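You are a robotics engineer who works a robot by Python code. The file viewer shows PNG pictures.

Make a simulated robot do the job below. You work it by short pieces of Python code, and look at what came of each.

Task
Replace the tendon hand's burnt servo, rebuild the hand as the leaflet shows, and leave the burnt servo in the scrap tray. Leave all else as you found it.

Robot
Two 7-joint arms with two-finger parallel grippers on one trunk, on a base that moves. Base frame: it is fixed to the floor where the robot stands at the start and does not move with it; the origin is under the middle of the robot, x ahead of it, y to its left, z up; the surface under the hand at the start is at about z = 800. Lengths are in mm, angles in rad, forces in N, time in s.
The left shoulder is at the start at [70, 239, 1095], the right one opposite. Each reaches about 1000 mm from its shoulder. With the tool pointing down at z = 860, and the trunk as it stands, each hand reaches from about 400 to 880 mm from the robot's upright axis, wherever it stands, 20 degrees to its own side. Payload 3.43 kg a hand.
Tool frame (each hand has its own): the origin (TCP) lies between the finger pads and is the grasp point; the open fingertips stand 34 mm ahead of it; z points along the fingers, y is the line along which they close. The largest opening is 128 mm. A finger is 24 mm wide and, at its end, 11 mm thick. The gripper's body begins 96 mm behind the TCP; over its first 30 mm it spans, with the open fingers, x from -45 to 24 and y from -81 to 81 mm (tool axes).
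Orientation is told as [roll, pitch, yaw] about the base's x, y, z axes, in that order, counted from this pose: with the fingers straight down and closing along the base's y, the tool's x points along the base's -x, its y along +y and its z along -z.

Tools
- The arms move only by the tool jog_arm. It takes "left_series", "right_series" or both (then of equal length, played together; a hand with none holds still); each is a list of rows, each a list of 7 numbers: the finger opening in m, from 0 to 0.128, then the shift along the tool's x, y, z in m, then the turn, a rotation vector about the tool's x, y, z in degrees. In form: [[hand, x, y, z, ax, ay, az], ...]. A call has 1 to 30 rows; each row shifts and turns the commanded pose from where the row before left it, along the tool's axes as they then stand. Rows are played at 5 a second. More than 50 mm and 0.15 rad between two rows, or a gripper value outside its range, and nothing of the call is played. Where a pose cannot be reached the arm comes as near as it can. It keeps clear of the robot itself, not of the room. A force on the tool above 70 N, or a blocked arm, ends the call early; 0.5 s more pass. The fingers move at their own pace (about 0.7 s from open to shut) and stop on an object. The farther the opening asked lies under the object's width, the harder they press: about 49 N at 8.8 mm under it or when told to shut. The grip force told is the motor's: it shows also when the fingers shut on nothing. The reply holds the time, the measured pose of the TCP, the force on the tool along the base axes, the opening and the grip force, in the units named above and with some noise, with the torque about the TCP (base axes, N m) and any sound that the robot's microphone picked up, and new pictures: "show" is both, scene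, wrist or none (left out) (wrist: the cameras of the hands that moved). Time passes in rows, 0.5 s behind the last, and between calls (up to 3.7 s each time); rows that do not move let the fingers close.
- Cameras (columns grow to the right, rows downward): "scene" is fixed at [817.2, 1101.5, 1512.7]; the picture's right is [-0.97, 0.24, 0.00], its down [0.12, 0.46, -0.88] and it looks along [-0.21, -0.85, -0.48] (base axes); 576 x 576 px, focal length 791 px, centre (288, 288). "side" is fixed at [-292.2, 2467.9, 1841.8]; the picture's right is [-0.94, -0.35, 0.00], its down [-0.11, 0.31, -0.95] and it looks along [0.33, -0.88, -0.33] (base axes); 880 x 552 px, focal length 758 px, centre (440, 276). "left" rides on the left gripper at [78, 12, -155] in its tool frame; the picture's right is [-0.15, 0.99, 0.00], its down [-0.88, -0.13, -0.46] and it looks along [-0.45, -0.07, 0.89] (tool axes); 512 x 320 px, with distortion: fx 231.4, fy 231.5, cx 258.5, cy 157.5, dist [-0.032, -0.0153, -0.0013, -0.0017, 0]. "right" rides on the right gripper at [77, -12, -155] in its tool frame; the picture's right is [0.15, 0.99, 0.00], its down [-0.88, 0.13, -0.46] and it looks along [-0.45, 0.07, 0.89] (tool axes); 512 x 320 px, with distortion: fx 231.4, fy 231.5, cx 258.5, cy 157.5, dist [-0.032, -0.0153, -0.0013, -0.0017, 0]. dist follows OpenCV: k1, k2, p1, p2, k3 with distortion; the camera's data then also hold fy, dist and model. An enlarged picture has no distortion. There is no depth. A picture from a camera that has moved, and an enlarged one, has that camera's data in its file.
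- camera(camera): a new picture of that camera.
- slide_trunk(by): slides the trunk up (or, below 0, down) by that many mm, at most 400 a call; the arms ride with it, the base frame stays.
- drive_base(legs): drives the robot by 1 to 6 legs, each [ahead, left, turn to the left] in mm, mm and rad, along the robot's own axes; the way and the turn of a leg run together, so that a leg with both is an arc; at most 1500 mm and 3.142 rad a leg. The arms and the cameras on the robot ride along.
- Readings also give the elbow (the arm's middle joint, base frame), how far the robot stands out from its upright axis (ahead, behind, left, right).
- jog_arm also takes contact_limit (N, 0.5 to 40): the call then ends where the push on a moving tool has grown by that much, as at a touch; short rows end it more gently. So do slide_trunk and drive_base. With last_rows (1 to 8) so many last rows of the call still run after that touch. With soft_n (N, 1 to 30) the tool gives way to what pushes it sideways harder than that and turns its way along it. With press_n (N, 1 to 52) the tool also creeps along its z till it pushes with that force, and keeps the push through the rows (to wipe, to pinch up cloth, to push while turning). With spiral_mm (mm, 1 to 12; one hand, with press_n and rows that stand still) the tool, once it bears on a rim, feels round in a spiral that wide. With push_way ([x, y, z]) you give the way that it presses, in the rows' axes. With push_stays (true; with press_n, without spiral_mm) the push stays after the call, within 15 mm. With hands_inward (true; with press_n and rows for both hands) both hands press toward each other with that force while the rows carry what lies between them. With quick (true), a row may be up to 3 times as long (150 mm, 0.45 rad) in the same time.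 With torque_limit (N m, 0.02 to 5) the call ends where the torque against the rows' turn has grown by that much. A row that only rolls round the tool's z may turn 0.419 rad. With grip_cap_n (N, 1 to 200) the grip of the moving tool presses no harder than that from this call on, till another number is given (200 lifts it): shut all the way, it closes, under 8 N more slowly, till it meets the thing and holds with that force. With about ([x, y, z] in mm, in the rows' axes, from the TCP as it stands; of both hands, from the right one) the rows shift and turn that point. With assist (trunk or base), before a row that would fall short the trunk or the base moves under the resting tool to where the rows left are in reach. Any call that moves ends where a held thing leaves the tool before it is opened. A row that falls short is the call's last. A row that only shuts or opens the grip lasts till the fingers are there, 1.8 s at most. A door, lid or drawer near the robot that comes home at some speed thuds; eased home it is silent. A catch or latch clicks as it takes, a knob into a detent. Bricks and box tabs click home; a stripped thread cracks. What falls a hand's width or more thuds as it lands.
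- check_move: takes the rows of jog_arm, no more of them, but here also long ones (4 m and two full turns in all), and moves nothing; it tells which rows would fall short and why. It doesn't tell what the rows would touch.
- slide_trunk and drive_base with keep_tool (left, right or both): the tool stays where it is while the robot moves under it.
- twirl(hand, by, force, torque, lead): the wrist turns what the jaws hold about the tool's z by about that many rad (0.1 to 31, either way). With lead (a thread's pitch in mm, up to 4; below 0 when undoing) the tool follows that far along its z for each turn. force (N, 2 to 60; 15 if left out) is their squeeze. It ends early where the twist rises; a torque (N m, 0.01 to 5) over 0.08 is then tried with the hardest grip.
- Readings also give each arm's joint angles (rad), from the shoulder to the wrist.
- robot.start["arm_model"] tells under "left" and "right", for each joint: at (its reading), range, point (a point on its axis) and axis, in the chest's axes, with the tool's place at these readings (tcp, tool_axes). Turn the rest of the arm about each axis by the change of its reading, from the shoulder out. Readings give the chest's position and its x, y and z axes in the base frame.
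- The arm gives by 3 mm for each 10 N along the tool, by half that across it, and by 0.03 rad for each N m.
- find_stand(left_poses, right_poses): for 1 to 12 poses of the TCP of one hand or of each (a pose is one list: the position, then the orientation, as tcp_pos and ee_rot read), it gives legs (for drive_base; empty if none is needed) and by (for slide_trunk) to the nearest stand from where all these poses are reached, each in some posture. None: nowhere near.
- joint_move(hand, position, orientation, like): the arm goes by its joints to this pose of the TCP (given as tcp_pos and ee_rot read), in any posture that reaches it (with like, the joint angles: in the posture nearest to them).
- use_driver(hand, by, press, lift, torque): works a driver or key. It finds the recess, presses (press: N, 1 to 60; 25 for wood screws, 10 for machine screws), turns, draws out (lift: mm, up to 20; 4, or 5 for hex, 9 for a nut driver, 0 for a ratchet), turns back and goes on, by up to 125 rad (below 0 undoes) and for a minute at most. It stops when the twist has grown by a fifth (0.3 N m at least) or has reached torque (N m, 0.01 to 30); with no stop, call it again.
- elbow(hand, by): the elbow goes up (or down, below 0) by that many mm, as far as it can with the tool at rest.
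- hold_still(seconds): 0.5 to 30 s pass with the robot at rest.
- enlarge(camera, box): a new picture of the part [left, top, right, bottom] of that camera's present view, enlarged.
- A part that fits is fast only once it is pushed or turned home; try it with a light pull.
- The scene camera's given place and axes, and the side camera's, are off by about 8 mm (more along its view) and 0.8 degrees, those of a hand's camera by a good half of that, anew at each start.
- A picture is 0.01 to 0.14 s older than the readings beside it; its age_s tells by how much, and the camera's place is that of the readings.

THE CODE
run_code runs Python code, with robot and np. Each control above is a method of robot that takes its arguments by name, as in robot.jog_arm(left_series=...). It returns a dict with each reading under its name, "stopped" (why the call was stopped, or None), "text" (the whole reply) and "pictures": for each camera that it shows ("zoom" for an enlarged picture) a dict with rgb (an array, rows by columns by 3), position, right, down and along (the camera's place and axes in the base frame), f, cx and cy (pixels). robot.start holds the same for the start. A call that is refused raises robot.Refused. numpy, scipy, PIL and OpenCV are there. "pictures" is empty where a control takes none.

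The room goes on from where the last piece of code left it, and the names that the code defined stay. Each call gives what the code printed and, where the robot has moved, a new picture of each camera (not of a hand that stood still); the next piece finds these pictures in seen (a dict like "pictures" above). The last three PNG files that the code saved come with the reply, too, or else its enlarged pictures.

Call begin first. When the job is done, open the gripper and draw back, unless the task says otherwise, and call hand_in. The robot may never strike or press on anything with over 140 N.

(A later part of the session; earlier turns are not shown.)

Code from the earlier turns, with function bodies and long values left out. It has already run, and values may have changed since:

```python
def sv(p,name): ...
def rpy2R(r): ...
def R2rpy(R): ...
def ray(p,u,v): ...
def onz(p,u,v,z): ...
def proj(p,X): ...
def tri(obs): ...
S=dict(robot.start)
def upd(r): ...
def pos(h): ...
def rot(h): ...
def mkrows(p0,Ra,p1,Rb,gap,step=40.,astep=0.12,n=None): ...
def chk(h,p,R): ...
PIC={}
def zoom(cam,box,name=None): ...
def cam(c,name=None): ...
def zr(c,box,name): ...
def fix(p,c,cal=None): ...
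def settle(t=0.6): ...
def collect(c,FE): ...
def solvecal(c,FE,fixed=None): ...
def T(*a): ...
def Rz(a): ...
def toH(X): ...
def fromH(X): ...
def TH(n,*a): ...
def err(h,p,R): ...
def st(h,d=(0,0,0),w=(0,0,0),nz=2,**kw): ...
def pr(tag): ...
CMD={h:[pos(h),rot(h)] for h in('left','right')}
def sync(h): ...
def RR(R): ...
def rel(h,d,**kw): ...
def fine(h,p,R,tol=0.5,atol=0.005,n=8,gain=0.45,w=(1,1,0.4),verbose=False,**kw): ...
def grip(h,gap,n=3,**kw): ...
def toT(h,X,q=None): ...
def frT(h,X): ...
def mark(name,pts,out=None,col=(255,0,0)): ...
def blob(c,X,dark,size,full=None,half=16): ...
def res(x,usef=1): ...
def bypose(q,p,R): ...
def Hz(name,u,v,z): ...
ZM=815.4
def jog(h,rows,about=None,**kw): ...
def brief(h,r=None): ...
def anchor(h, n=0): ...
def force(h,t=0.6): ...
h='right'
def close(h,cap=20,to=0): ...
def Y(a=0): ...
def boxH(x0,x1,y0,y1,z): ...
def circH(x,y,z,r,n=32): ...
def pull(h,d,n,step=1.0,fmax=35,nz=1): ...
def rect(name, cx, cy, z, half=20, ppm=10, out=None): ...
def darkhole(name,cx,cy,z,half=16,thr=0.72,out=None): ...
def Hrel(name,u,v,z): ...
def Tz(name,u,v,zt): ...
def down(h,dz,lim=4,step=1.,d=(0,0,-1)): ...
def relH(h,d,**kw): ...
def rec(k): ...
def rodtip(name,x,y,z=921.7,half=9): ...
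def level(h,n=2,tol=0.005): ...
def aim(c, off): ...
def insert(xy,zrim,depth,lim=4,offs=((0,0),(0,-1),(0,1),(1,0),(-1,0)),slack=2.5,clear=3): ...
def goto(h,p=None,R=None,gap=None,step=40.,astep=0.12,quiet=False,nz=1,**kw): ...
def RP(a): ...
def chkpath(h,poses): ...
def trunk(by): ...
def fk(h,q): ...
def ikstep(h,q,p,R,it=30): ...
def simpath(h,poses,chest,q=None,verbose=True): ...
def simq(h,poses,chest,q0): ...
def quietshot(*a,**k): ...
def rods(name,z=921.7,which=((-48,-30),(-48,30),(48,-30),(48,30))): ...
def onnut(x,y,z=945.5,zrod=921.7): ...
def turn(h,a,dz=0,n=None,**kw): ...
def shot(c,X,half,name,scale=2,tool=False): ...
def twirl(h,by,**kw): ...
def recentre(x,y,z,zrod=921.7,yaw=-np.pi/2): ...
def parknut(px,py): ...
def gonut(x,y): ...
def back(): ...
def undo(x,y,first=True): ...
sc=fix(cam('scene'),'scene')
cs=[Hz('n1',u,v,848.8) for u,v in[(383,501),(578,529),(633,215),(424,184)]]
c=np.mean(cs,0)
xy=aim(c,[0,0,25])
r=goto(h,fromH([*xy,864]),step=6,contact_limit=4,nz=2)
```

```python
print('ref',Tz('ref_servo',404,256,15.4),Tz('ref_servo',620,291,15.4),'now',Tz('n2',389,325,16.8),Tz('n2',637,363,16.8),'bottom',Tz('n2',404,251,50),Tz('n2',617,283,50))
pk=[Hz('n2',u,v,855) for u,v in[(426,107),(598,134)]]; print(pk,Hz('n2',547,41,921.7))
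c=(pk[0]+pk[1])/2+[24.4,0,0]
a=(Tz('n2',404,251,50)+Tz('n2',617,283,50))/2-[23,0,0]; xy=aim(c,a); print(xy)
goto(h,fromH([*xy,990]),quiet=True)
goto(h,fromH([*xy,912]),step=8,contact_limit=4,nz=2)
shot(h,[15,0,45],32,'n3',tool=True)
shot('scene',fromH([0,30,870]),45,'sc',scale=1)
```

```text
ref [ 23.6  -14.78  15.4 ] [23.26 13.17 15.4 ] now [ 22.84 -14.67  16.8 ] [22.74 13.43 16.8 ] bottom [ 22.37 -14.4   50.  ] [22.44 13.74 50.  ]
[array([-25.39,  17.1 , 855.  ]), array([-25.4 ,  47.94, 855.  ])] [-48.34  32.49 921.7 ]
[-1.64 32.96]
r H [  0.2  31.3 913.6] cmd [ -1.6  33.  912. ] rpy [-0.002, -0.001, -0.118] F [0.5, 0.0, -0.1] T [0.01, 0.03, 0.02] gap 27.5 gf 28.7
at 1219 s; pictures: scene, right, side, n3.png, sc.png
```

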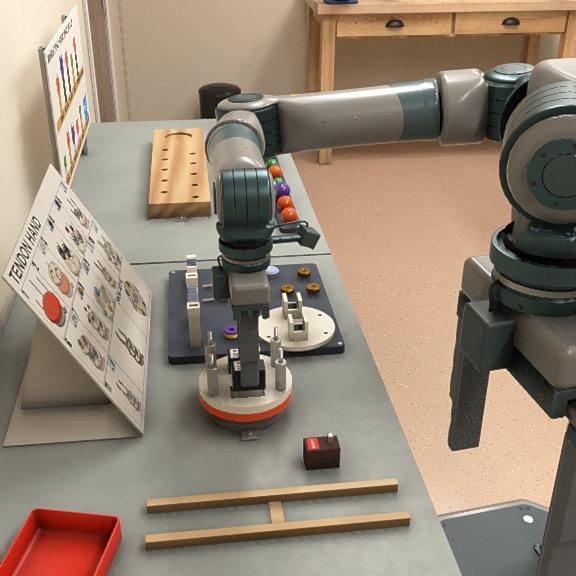

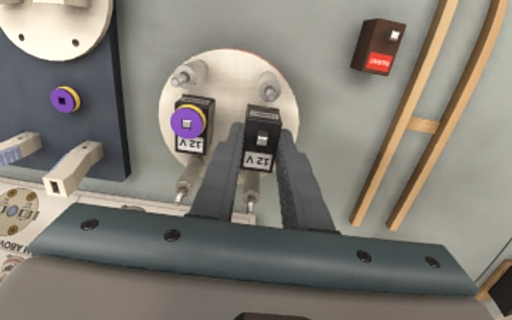

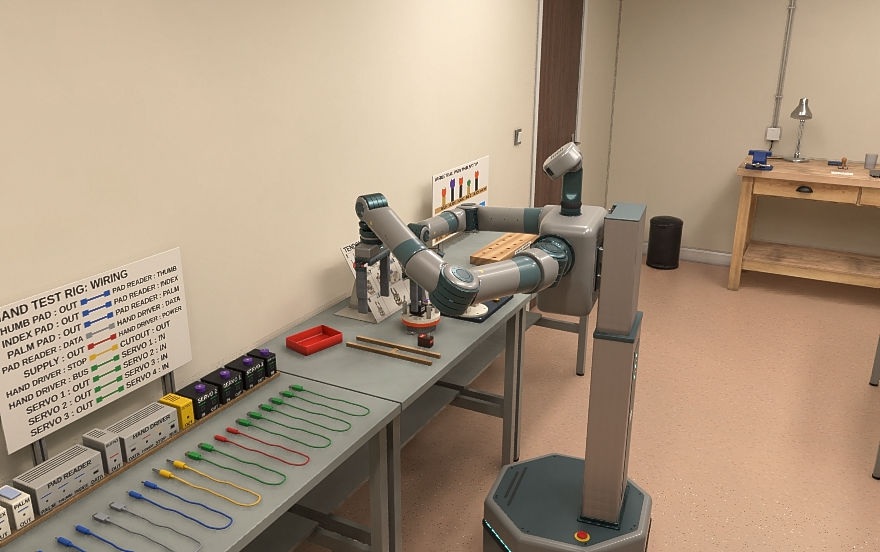

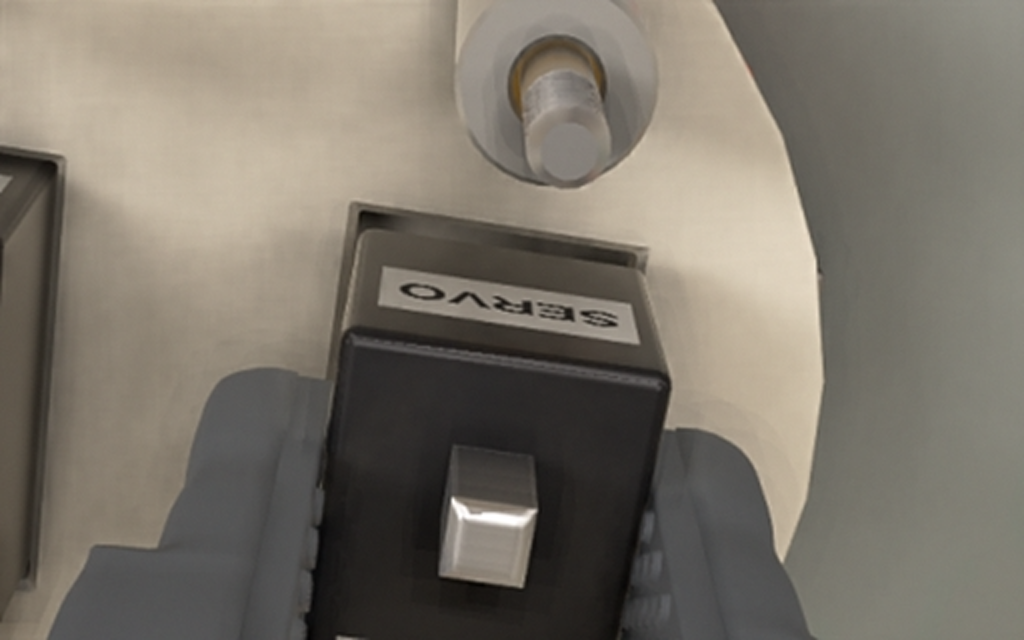

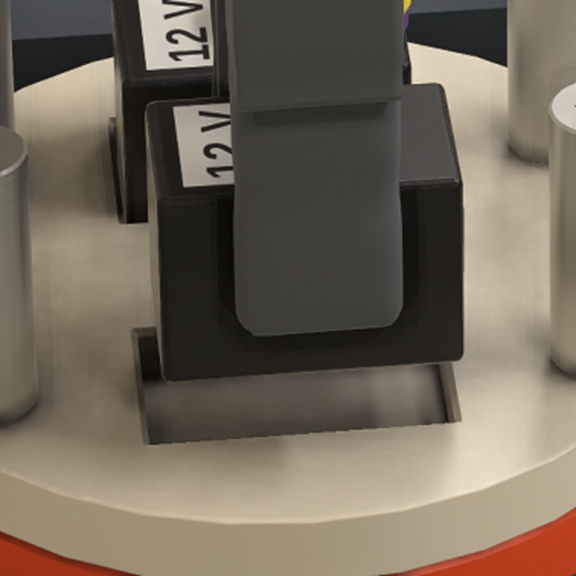

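```python
pk=[Hz('n3',u,v,855) for u,v in[(350,202),(649,248)]]; c=(pk[0]+pk[1])/2+[24.4,0,0]; print(aim(c,a),toH(CMD[h][0]))
xy=np.array([-0.3,aim(c,a)[1]])
ok=insert(xy,855+50,8,slack=4); print(ok,force(h))
shot(h,[10,0,28],45,'a',tool=True)
shot('scene',fromH([0,30,870]),45,'sc',scale=1)
```

```text
[-0.41 32.83] [ -1.64  32.96 912.  ]
TOUCH
try (0, 0) z 900.6 F [1.3, -0.7, 1.0]
r H [  1.   30.9 900.6] cmd [ -0.3  32.8 900.6] rpy [-0.002, -0.001, -0.118] F [1.3, -0.7, 1.0] T [-0.02, -0.01, 0.0] gap 27.5 gf 28.3 STOPPED
True [ 0.53 -0.78  0.2 ]
at 1225 s; pictures: scene, right, side, a.png, sc.png
```

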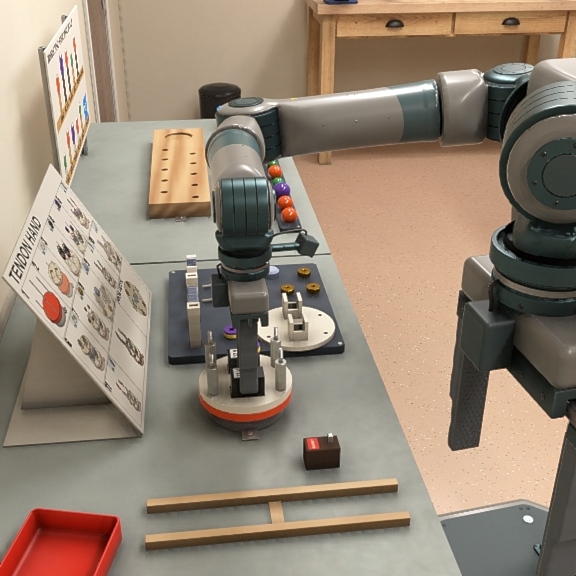

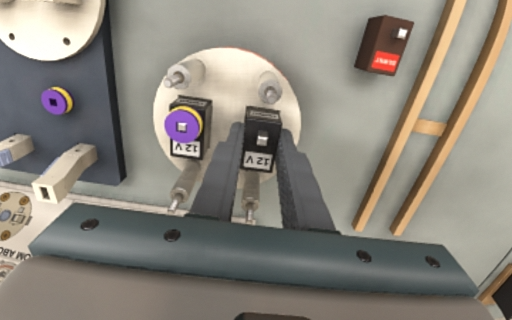

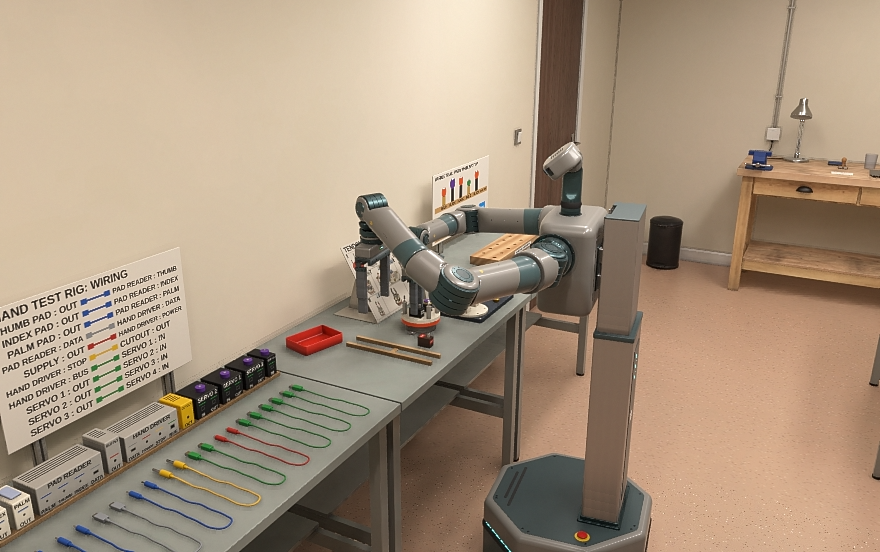

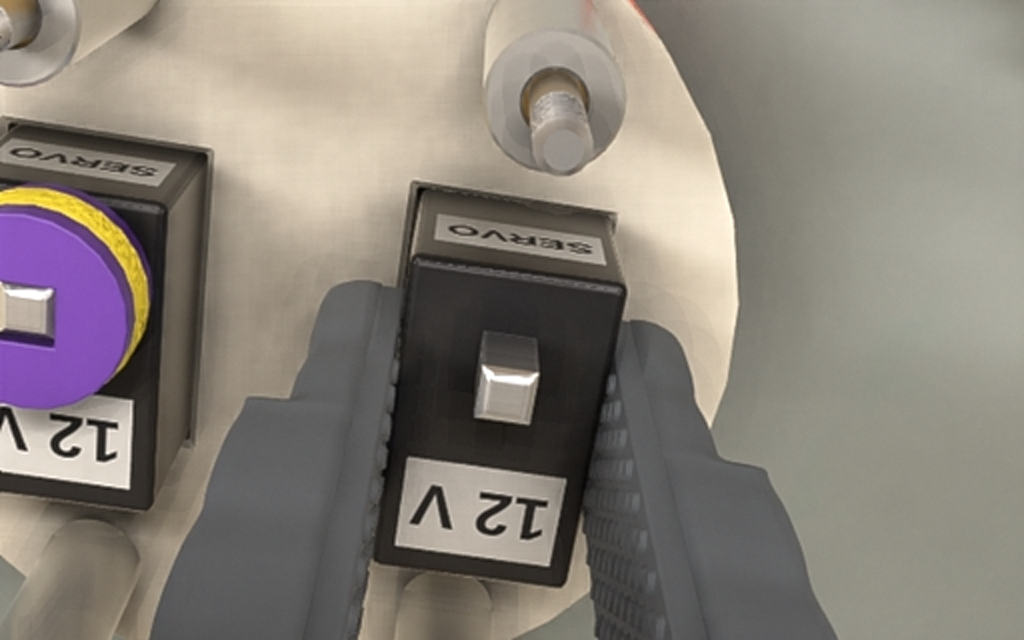

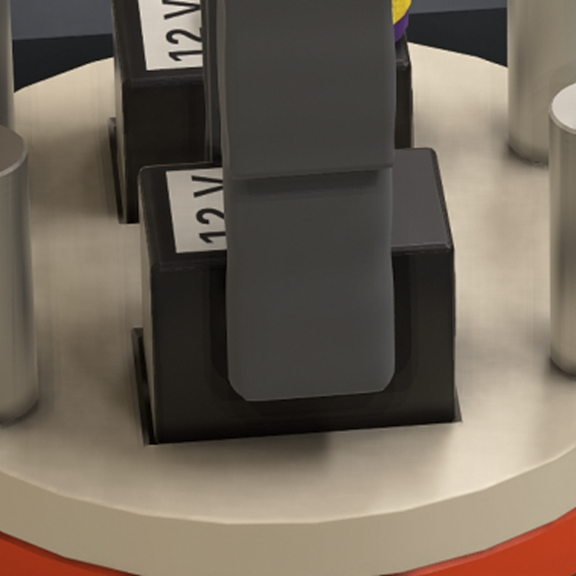

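```python
relH(h,[0.2,-0.7,1],quiet=True,nz=2)
down(h,10,6,step=0.7); print(force(h))
shot('scene',fromH([0,30,870]),45,'sc',scale=1)
```

```text
TOUCH
r H [  1.8  31.1 894.9] cmd [ -0.1  32.1 894.9] rpy [-0.002, 0.001, -0.118] F [0.6, -0.5, -0.2] T [-0.04, -0.02, -0.05] gap 27.5 gf 28.4 STOPPED
[ 0.23 -0.13  0.33]
at 1230 s; pictures: scene, right, side, sc.png
```

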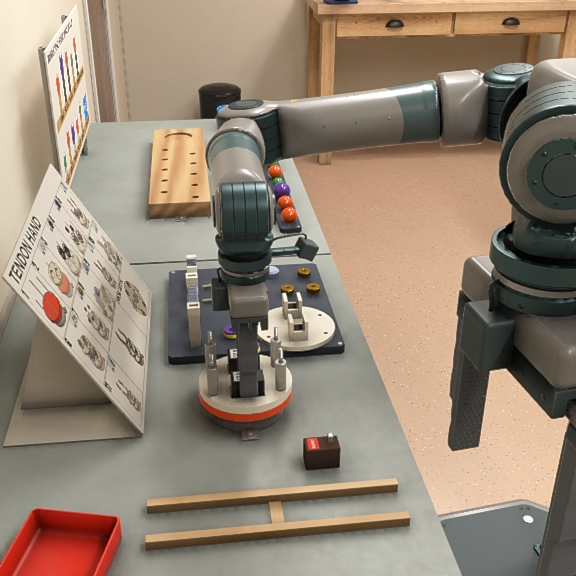

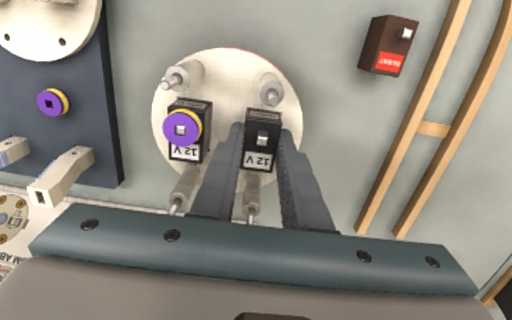

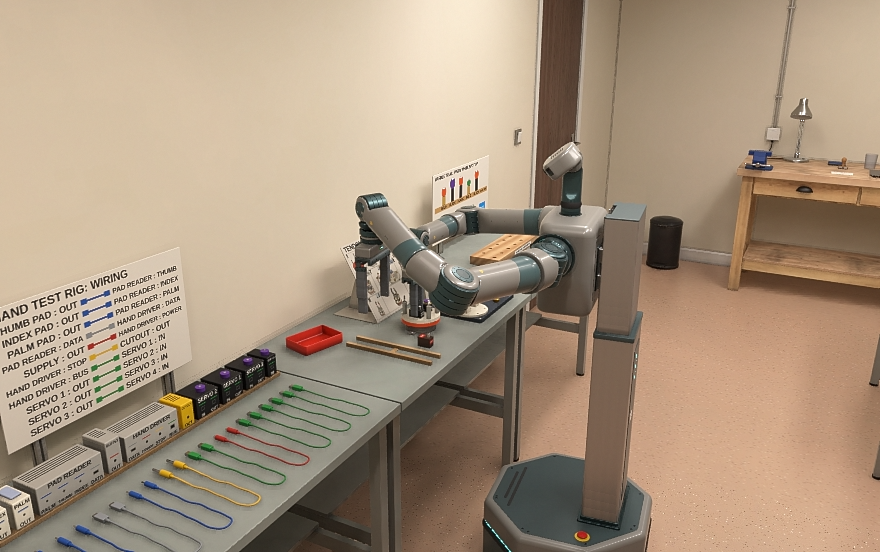

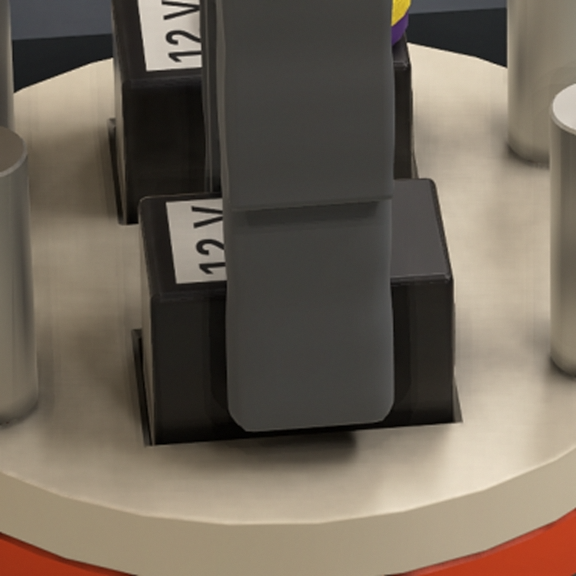

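```python
grip(h,42,3); relH(h,[0,0,75],step=12,nz=2,quiet=True)
shot(h,fromH([-10,25,880]),45,'n4',scale=1)
goto(h,fromH([0,32,1010]),quiet=True)
goto(h,fromH([8,-180,1010]),gap=38,quiet=True)
q=shot('scene',fromH([0,0,885]),70,'sc'); 
def outline(q):
    return [proj(q,fromH(p)).round(0) for p in[(22.9,44,880.3),(22.9,16,880.3)]]
print(outline(q),outline(PIC['in_sc']))
goto(h,fromH([8,-180,935]),quiet=True); level(h)
goto(h,fromH([8,-180,905]),step=8,nz=3)
shot(h,fromH([8,-180,830]),25,'n5')
```

```text
r H [  1.6  30.  894.9] cmd [ -0.1  32.1 894.9] rpy [-0.002, 0.001, -0.118] F [0.3, -0.4, 0.2] T [-0.01, 0.0, -0.01] gap 41.4 gf 0.0 
[array([416., 840.]), array([401., 706.])] [array([417., 827.]), array([401., 693.])]
r H [   8.6 -182.   905. ] cmd [   8. -180.  905.] rpy [-0.002, 0.001, -0.118] F [-0.1, 0.1, 0.4] T [0.0, -0.03, 0.01] gap 37.6 gf 0.0
at 1238 s; pictures: scene, right, side, n4.png, sc.png, n5.png
```

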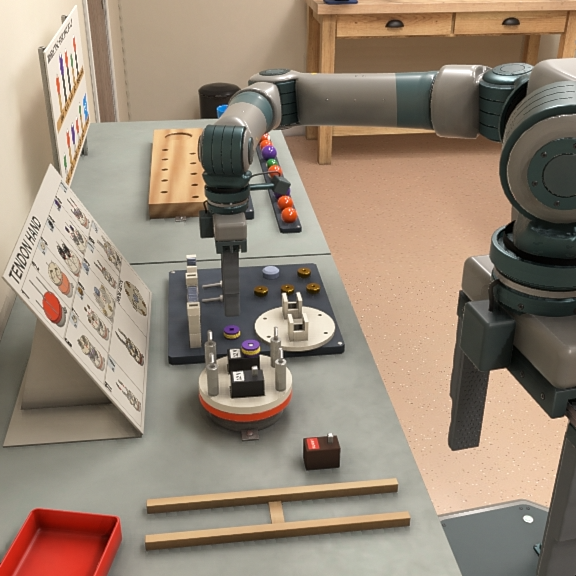

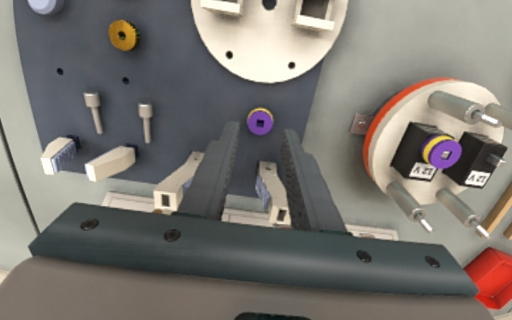

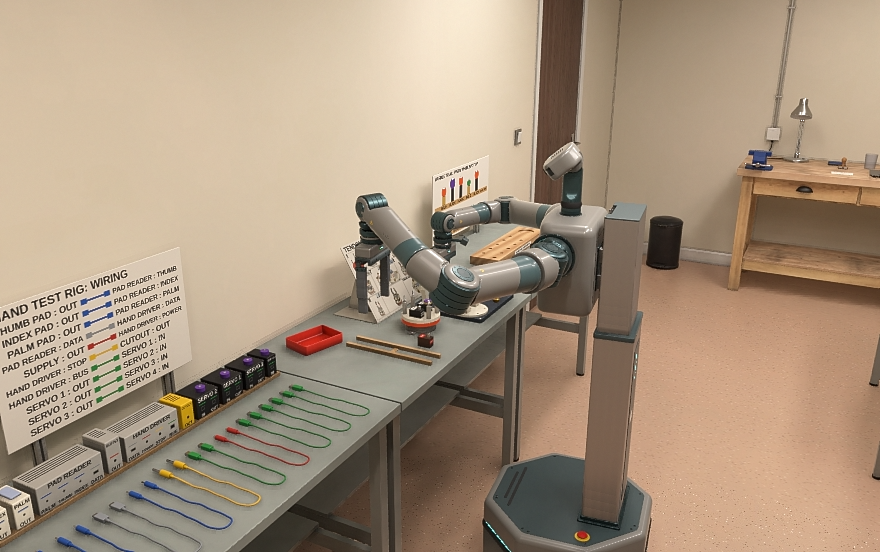

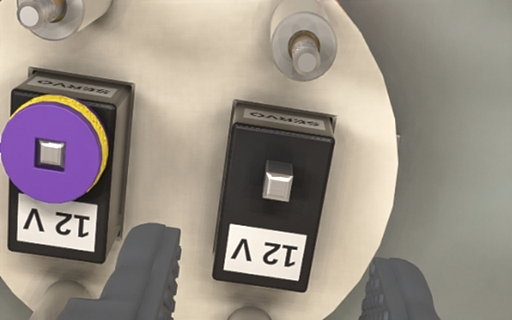

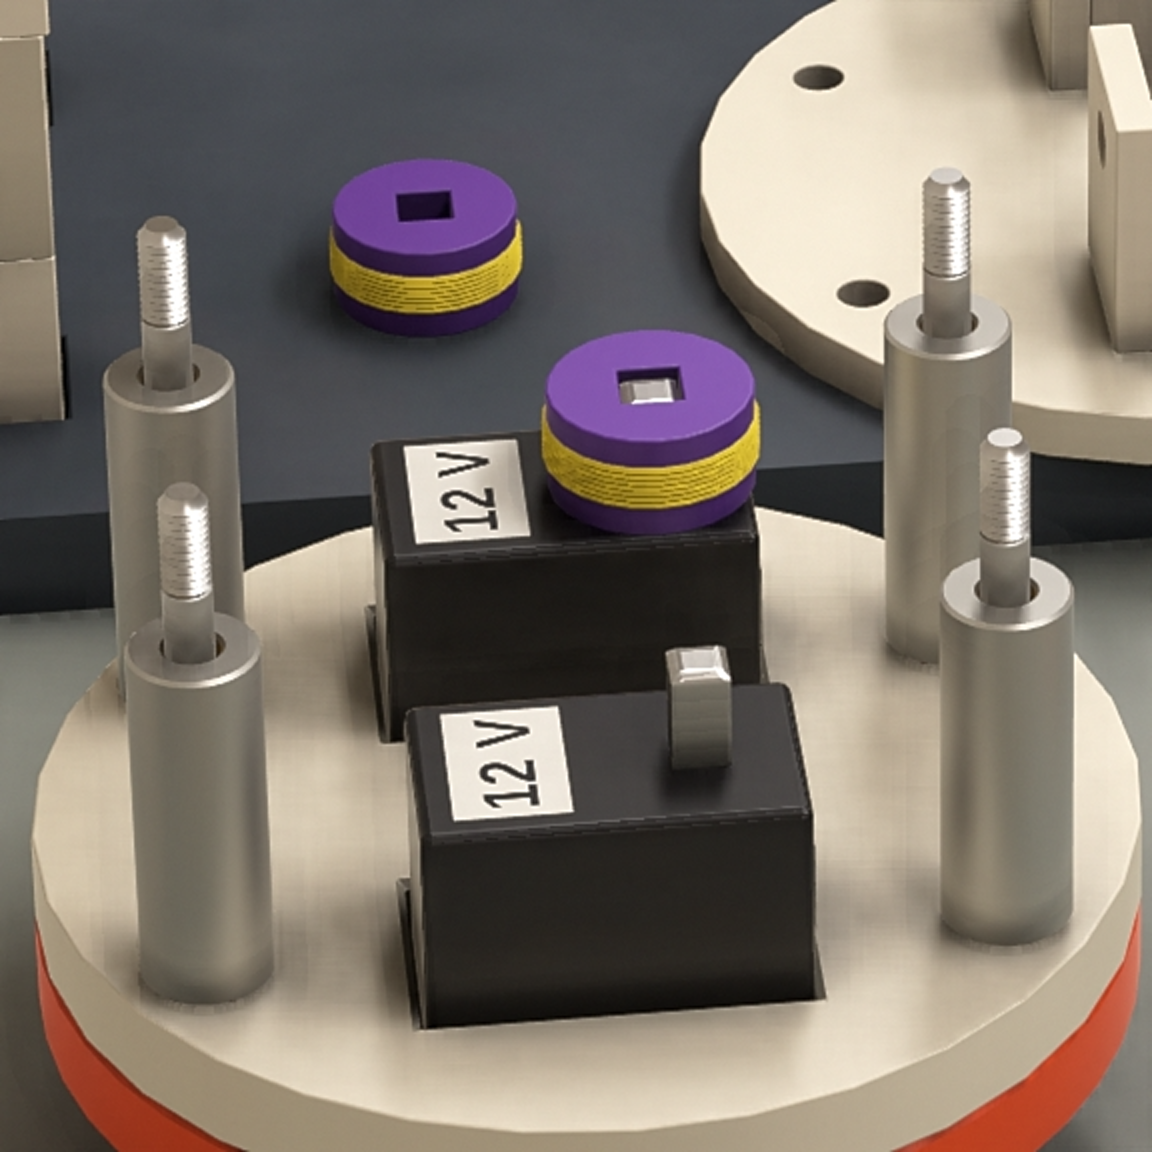

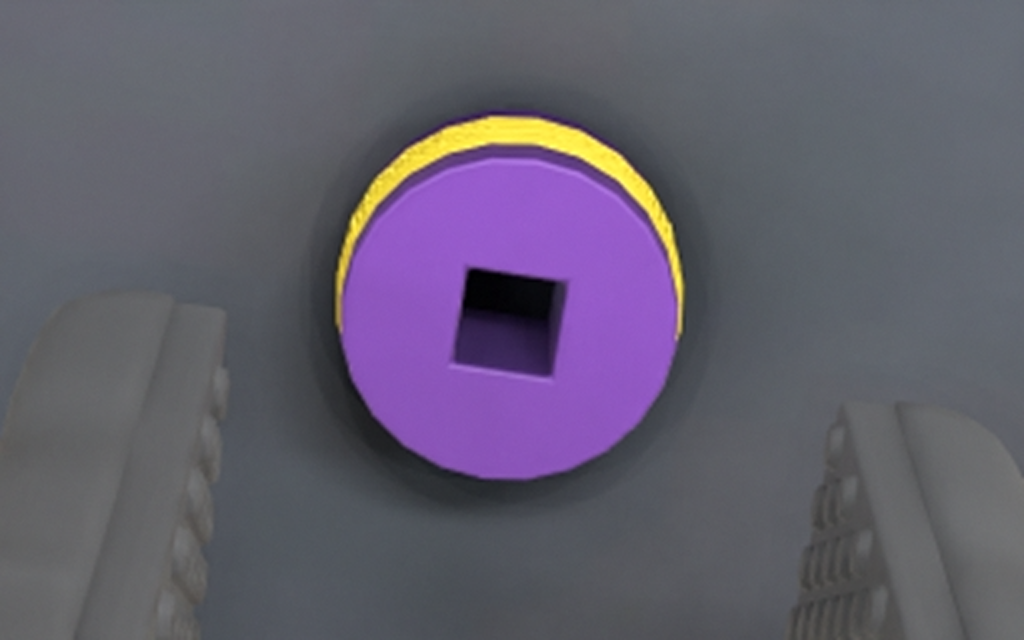

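```python
cs=[Hz('n5',u,v,829.4) for u,v in[(467,265),(569,280),(553,380),(451,364)]]; print(cs)
c=np.mean(cs,0); xy=aim(c,[0,0,25])
goto(h,fromH([*xy,905]),quiet=True)
r=goto(h,fromH([*xy,853.5]),step=6,contact_limit=4,nz=2); assert not r['stopped']
close(h,22); print(force(h))
relH(h,[0,0,20],step=5,quiet=True)
goto(h,fromH([8,-180,1000]),step=25,quiet=True)
goto(h,fromH([-12,32,1000]),quiet=True); level(h)
goto(h,fromH([-12,32,982]),step=8,nz=3)
shot(h,[3,0,55],32,'n6',tool=True)
```

```text
[array([   4.38, -184.13,  829.4 ]), array([   4.37, -176.29,  829.4 ]), array([  12.48, -176.21,  829.4 ]), array([  12.4 , -184.19,  829.4 ])]
r H [  11.8 -180.9  855.4] cmd [   8.4 -180.2  853.5] rpy [-0.002, 0.001, -0.118] F [0.7, -0.6, -1.0] T [0.0, 0.0, -0.01] gap 37.6 gf 0.1 
r H [  11.8 -181.3  855.4] cmd [   8.4 -180.2  853.5] rpy [0.002, 0.001, -0.117] F [-0.7, 0.9, -0.1] T [0.02, -0.01, 0.03] gap 24.9 gf 18.2 
[ 0.1   0.12 -0.14]
r H [-11.5  30.2 982.2] cmd [-12.  32. 982.] rpy [0.002, 0.001, -0.117] F [0.3, 0.3, 0.1] T [0.01, 0.03, -0.03] gap 24.9 gf 18.8
at 1250 s; pictures: scene, right, side, n6.png
```

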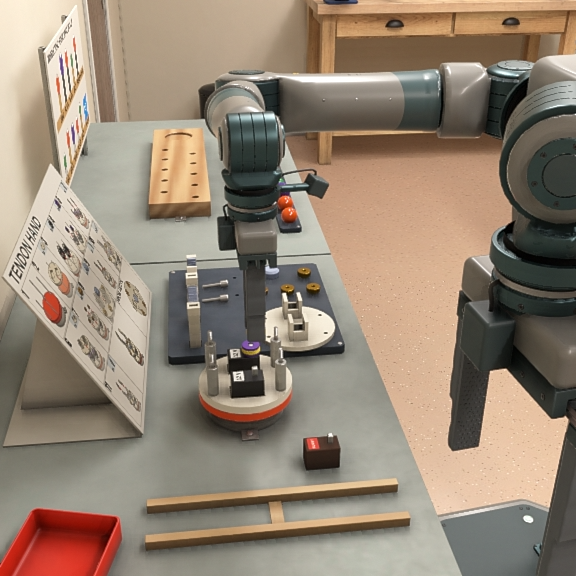

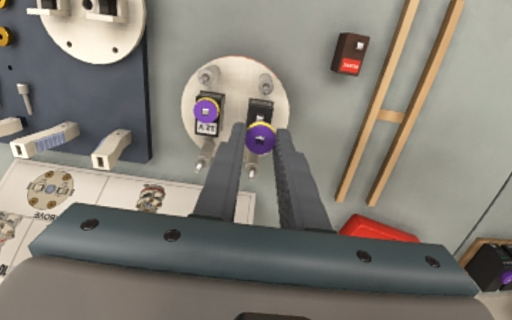

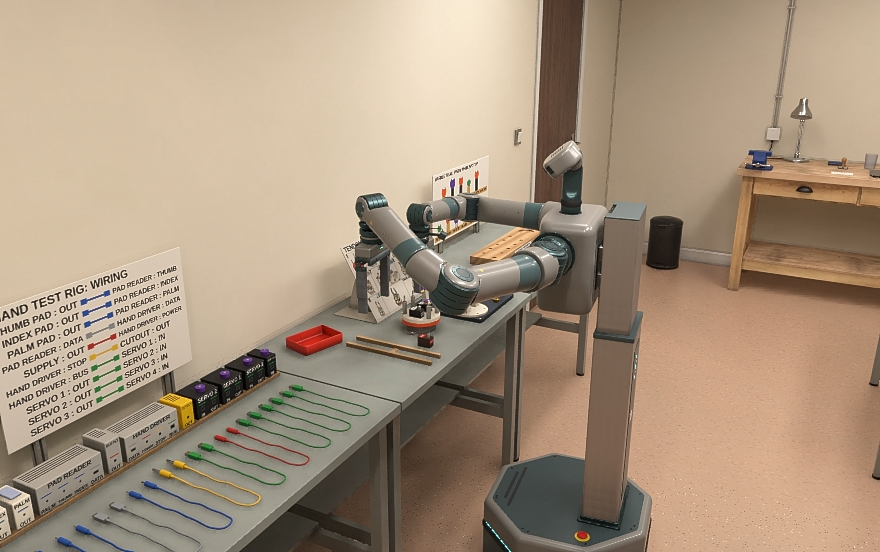

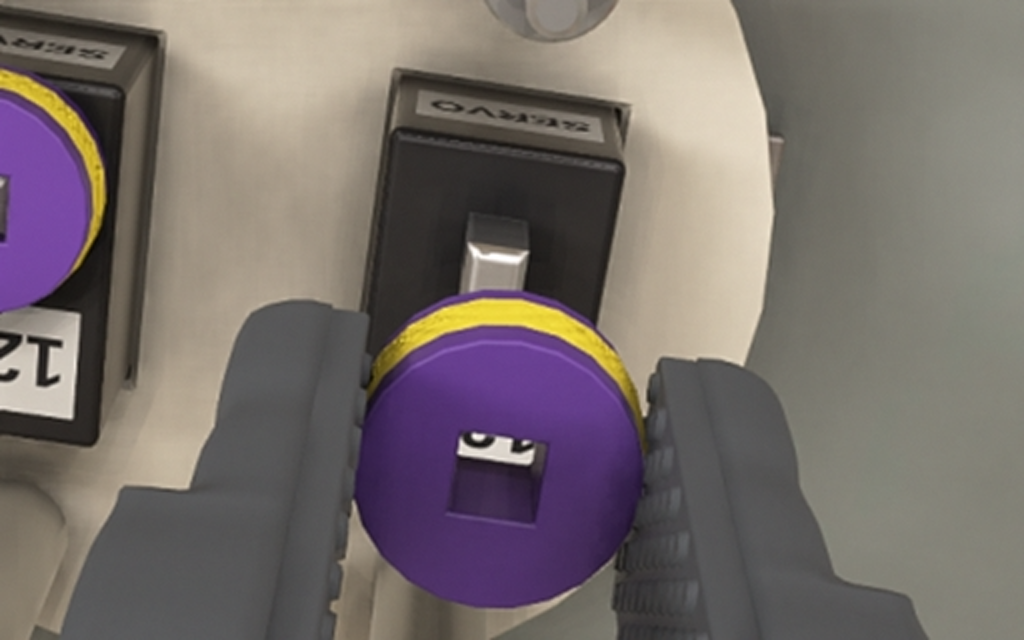

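```python
hs=[Tz('n6',u,v,26) for u,v in[(458,430),(549,441),(536,524),(446,511)]]; print(hs)
b=[Hz('n6',u,v,880.3) for u,v in[(470,210),(529,219)]]; t=[Hz('n6',u,v,893) for u,v in[(465,243),(529,252)]]; print(b,t)
w=np.linalg.norm(t[1]-t[0]); c=(t[0]+t[1])/2+[w/2,0,0]
off=np.mean(hs,0)+[0,0,14]; xy=aim(c,off); print(c,off,xy)
goto(h,fromH([*xy,982]),quiet=True)
goto(h,fromH([*xy,938]),step=6,contact_limit=4,nz=2)
shot(h,[3,0,30],28,'n7',tool=True)
shot('scene',fromH([-11,30,895]),35,'sc',scale=1)
```

```text
[array([ 5.28, -4.44, 26.  ]), array([ 5.49,  3.64, 26.  ]), array([-2.61,  3.82, 26.  ]), array([-2.59, -4.36, 26.  ])]
[array([-14.99,  28.5 , 880.3 ]), array([-14.98,  35.63, 880.3 ])] [array([-14.79,  28.04, 893.  ]), array([-14.85,  35.43, 893.  ])]
[-11.12  31.74 893.  ] [ 1.39 -0.33 40.  ] [-9.69 31.99]
r H [ -8.5  29.9 938.4] cmd [ -9.7  32.  938. ] rpy [0.002, 0.001, -0.117] F [-0.6, -0.2, 0.5] T [-0.01, 0.02, 0.03] gap 24.9 gf 18.2
at 1253 s; pictures: scene, right, side, n7.png, sc.png
```

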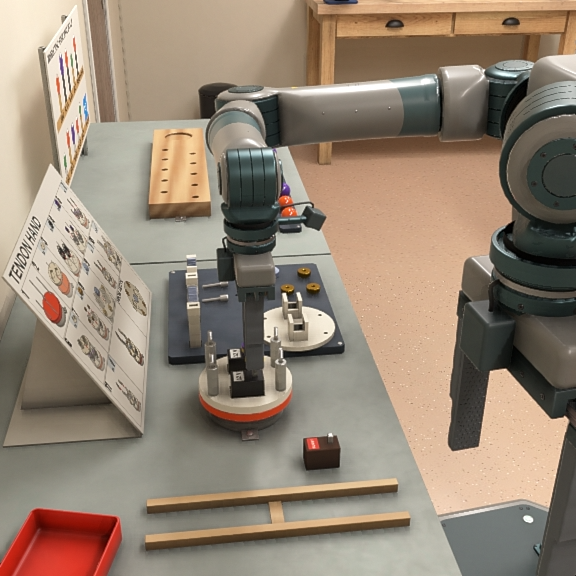

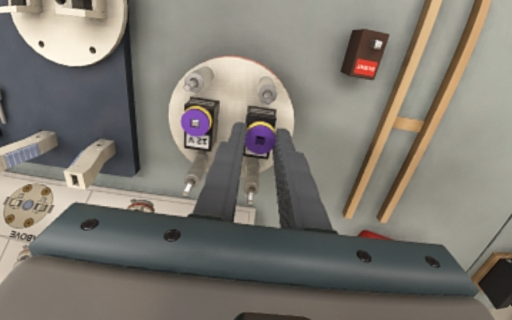

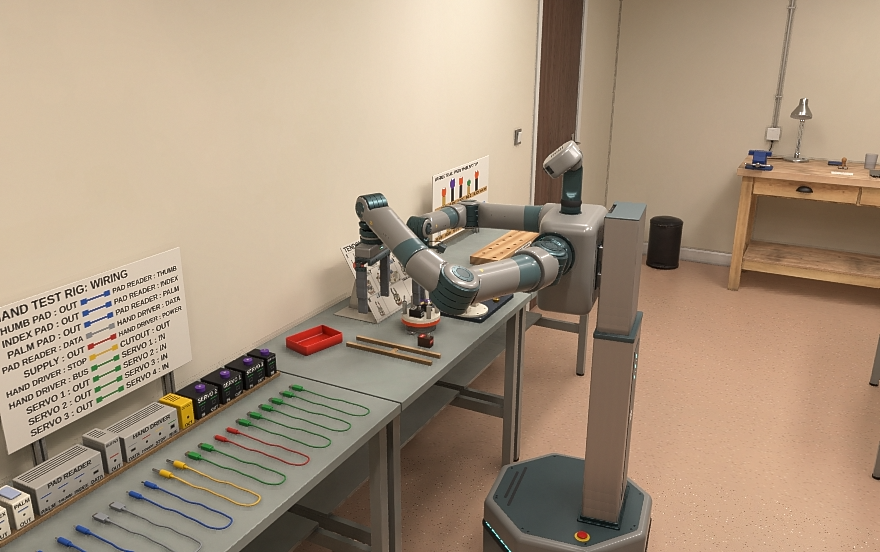

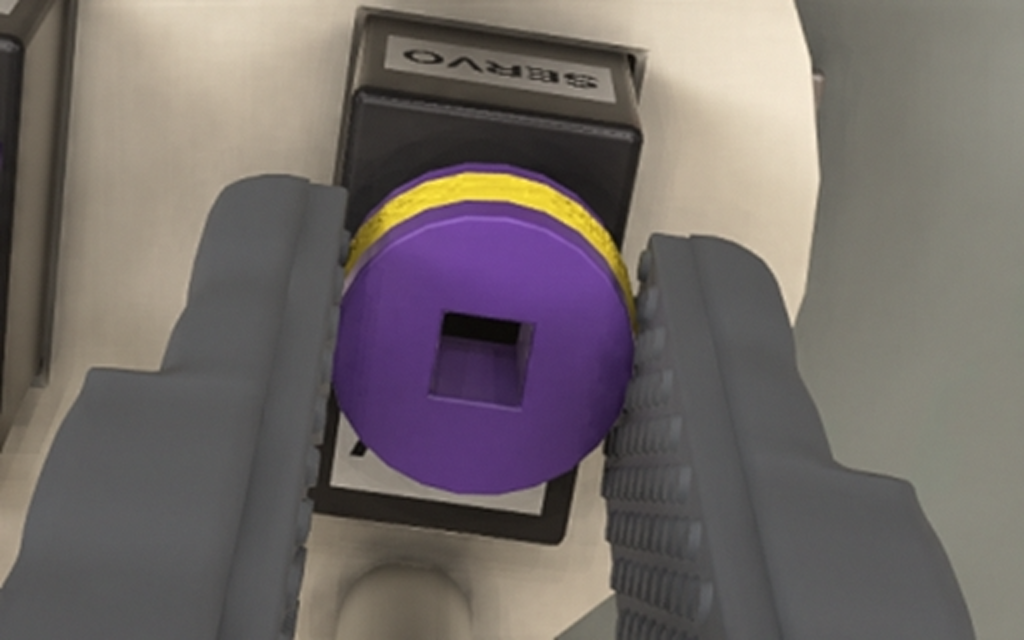

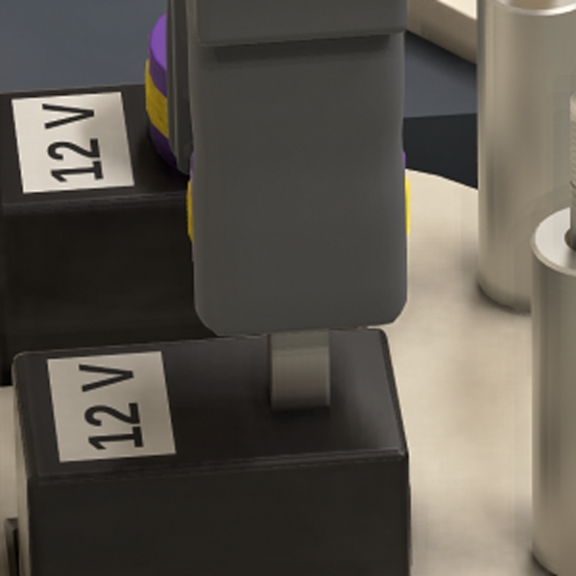

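```python
d=np.mean([Hz('n7',359,7,855)-Hz('n6',394,68,855),Hz('n7',649,49,855)-Hz('n6',631,103,855)],0); print(d)
xy=aim(c+d,off); print(xy)
ok=insert(xy,933.5,14,slack=9,offs=((0,0),(0,-.7),(0,.7),(.7,0),(-.7,0))); print(ok,force(h))
shot(h,[3,0,30],35,'a',tool=True)
```

```text
[ 0.05 -0.1   0.  ]
[-9.64 31.89]
TOUCH
try (0, 0) z 931.1 F [0.3, -0.4, -0.6]
TOUCH
try (0, -0.7) z 930.7 F [0.4, 0.3, 0.7]
TOUCH
try (0, 0.7) z 918.5 F [1.8, -0.7, 0.3]
r H [ -6.9  30.6 918.5] cmd [ -9.6  32.6 918.5] rpy [0.0, 0.001, -0.117] F [1.8, -0.7, 0.3] T [0.03, -0.04, 0.01] gap 24.9 gf 19.1 STOPPED
True [ 0.75 -0.01  0.33]
at 1267 s; pictures: scene, right, side, a.png
```

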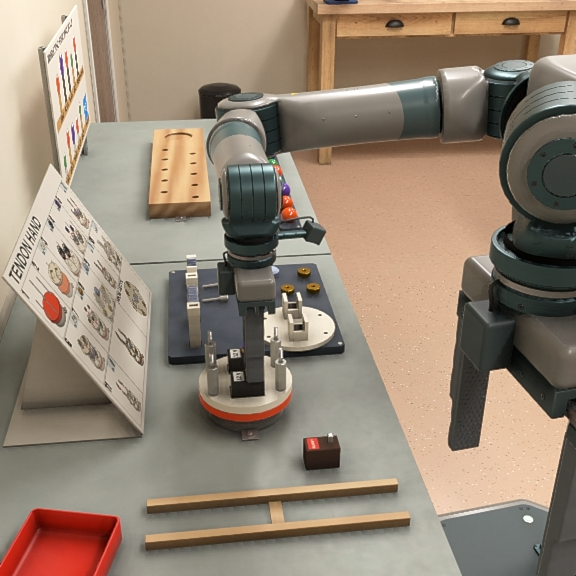

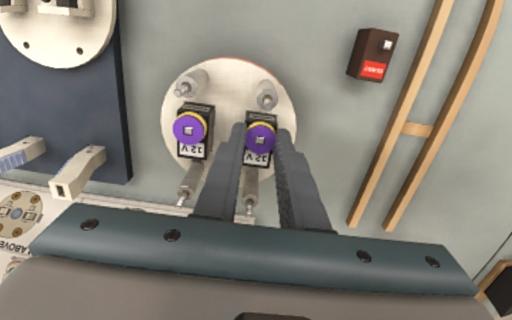

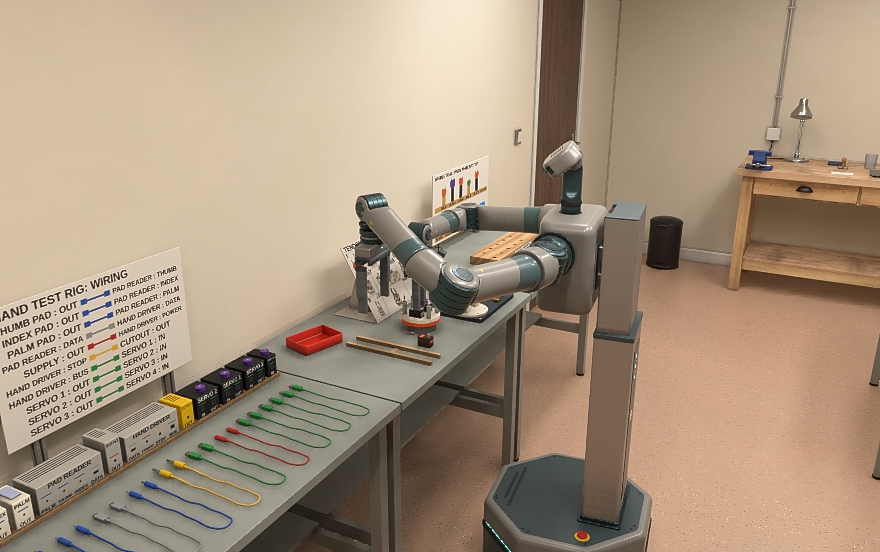

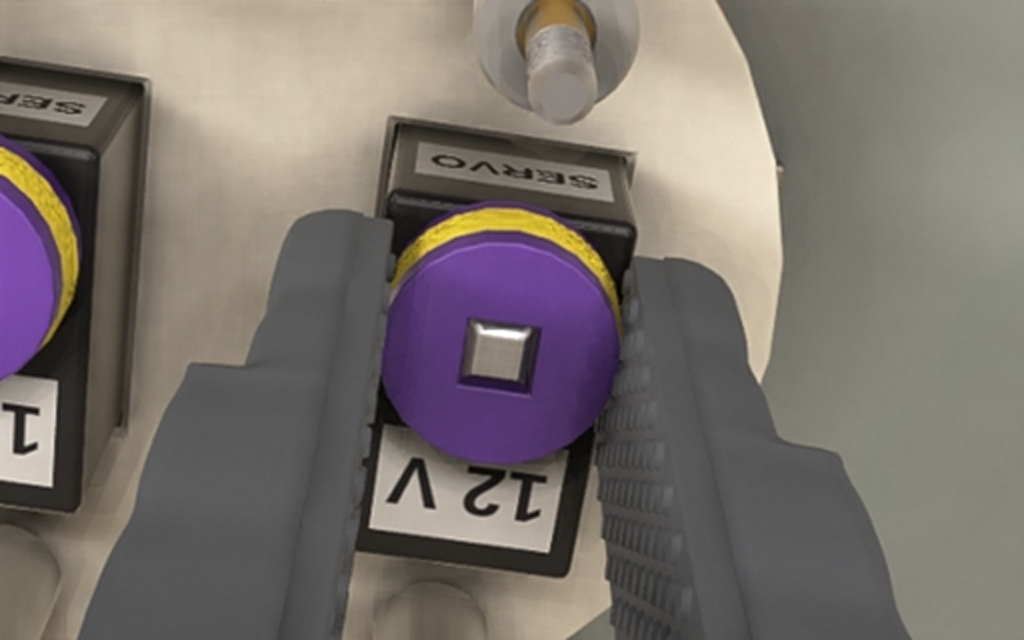

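```python
grip(h,38,3); relH(h,[0,0,80],step=12,quiet=True)
goto(h,fromH([-100,-188,1000]),gap=120,quiet=True)
shot('scene',fromH([0,0,885]),70,'sc',scale=1)
goto(h,fromH([-100,-188,940]),quiet=True); level(h)
goto(h,fromH([-100,-188,915]),step=8,nz=3)
shot(h,fromH([-105,-188,825]),60,'n1')
```

```text
r H [ -6.2  31.9 918.4] cmd [ -9.6  32.6 918.5] rpy [0.0, 0.001, -0.117] F [0.1, 0.3, 0.6] T [0.01, -0.01, -0.04] gap 38.0 gf 0.0 
r H [ -98.5 -190.3  912.8] cmd [-100. -188.  915.] rpy [0.0, 0.0, -0.117] F [0.0, -1.1, 0.4] T [-0.03, 0.0, 0.0] gap 119.5 gf 0.0
at 1274 s; pictures: scene, right, side, sc.png, n1.png
```

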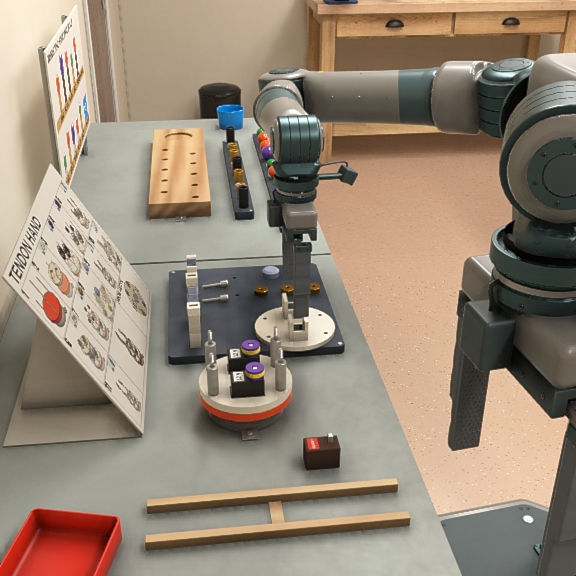

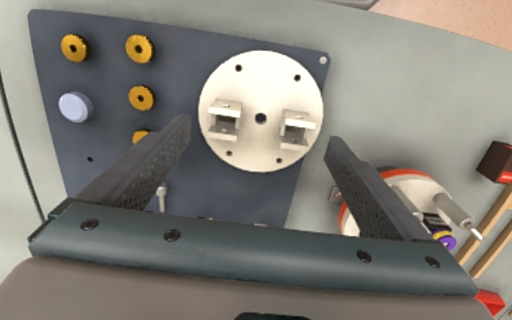

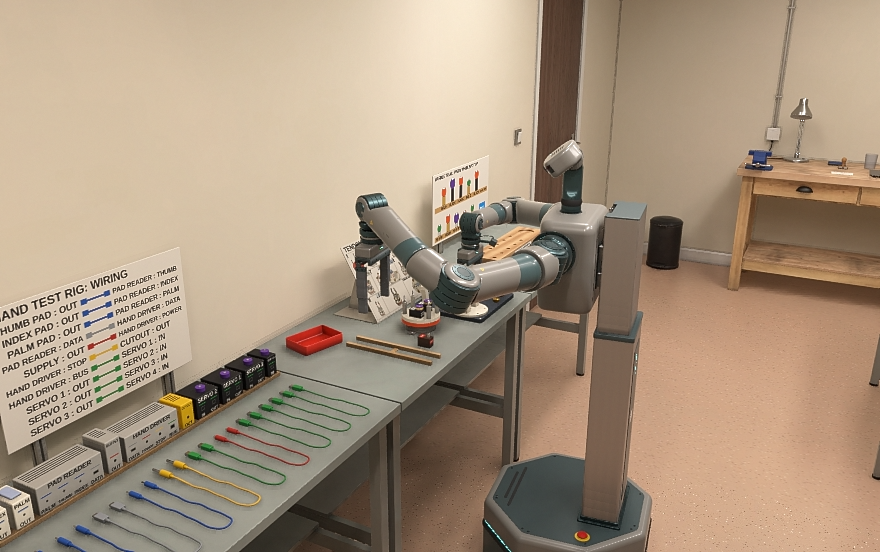

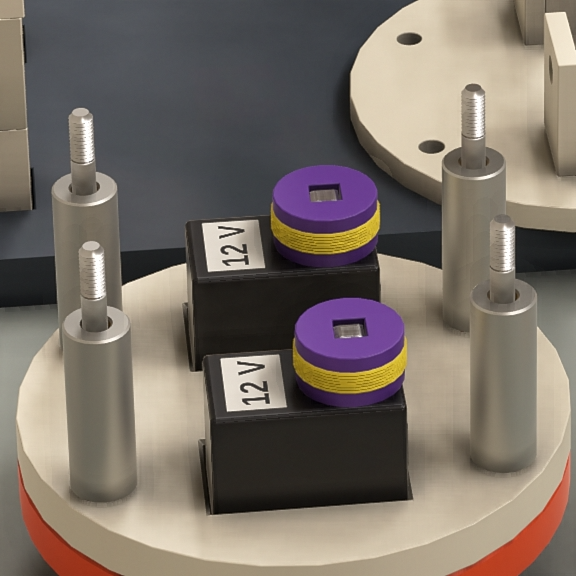

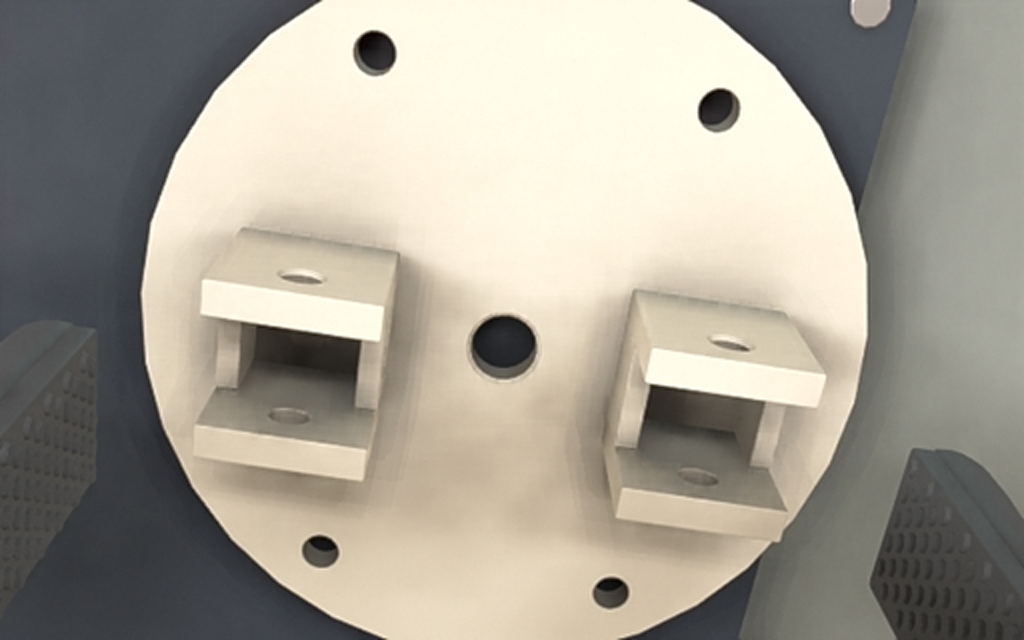

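```python
cs=[Hz('n1',u,v,823.3) for u,v in[(374,52),(718,109),(320,551),(611,592)]]; print(cs)
c=np.mean(cs,0); xy=aim(c,[0,0,30])
goto(h,fromH([*xy,915]),quiet=True)
r=goto(h,fromH([*xy,862]),step=6,contact_limit=4,nz=2); assert not r['stopped']
close(h,30); print(force(h)); zp=pos(h)[2]-ZM
relH(h,[0,0,20],step=5,quiet=True)
goto(h,fromH([-100,-188,1010]),step=25,quiet=True)
goto(h,fromH([-0.5,1.8,1010]),step=25,quiet=True); level(h)
goto(h,fromH([-0.5,1.8,921.7+zp+3.5]),step=6,contact_limit=3,nz=3)
shot(h,fromH([-48,0,930]),32,'n2'); print(zp,toH(PIC['n2']['true']))
```

```text
[array([-148.5 , -217.56,  823.3 ]), array([-148.3 , -157.48,  823.3 ]), array([ -52.32, -217.79,  823.3 ]), array([ -52.13, -157.63,  823.3 ])]
r H [ -98.8 -189.6  860.1] cmd [-100.3 -187.6  862. ] rpy [0.0, 0.0, -0.117] F [0.2, 0.6, 0.3] T [-0.02, 0.0, -0.02] gap 119.5 gf 0.1 
r H [ -99.6 -188.7  860.8] cmd [-100.3 -187.6  862. ] rpy [-0.002, 0.0, -0.117] F [-0.4, 0.3, 0.2] T [-0.02, -0.11, 0.0] gap 100.8 gf 26.7 
[ 0.24 -0.25  1.05]
r H [  0.8   1.  969.6] cmd [ -0.5   1.8 970.6] rpy [-0.001, 0.005, -0.107] F [0.7, -0.9, -1.1] T [0.0, 0.0, -0.02] gap 100.8 gf 27.1 
45.39999999999998 [  0.96   1.03 969.7 ]
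at 1289 s; pictures: scene, right, side, n2.png
```

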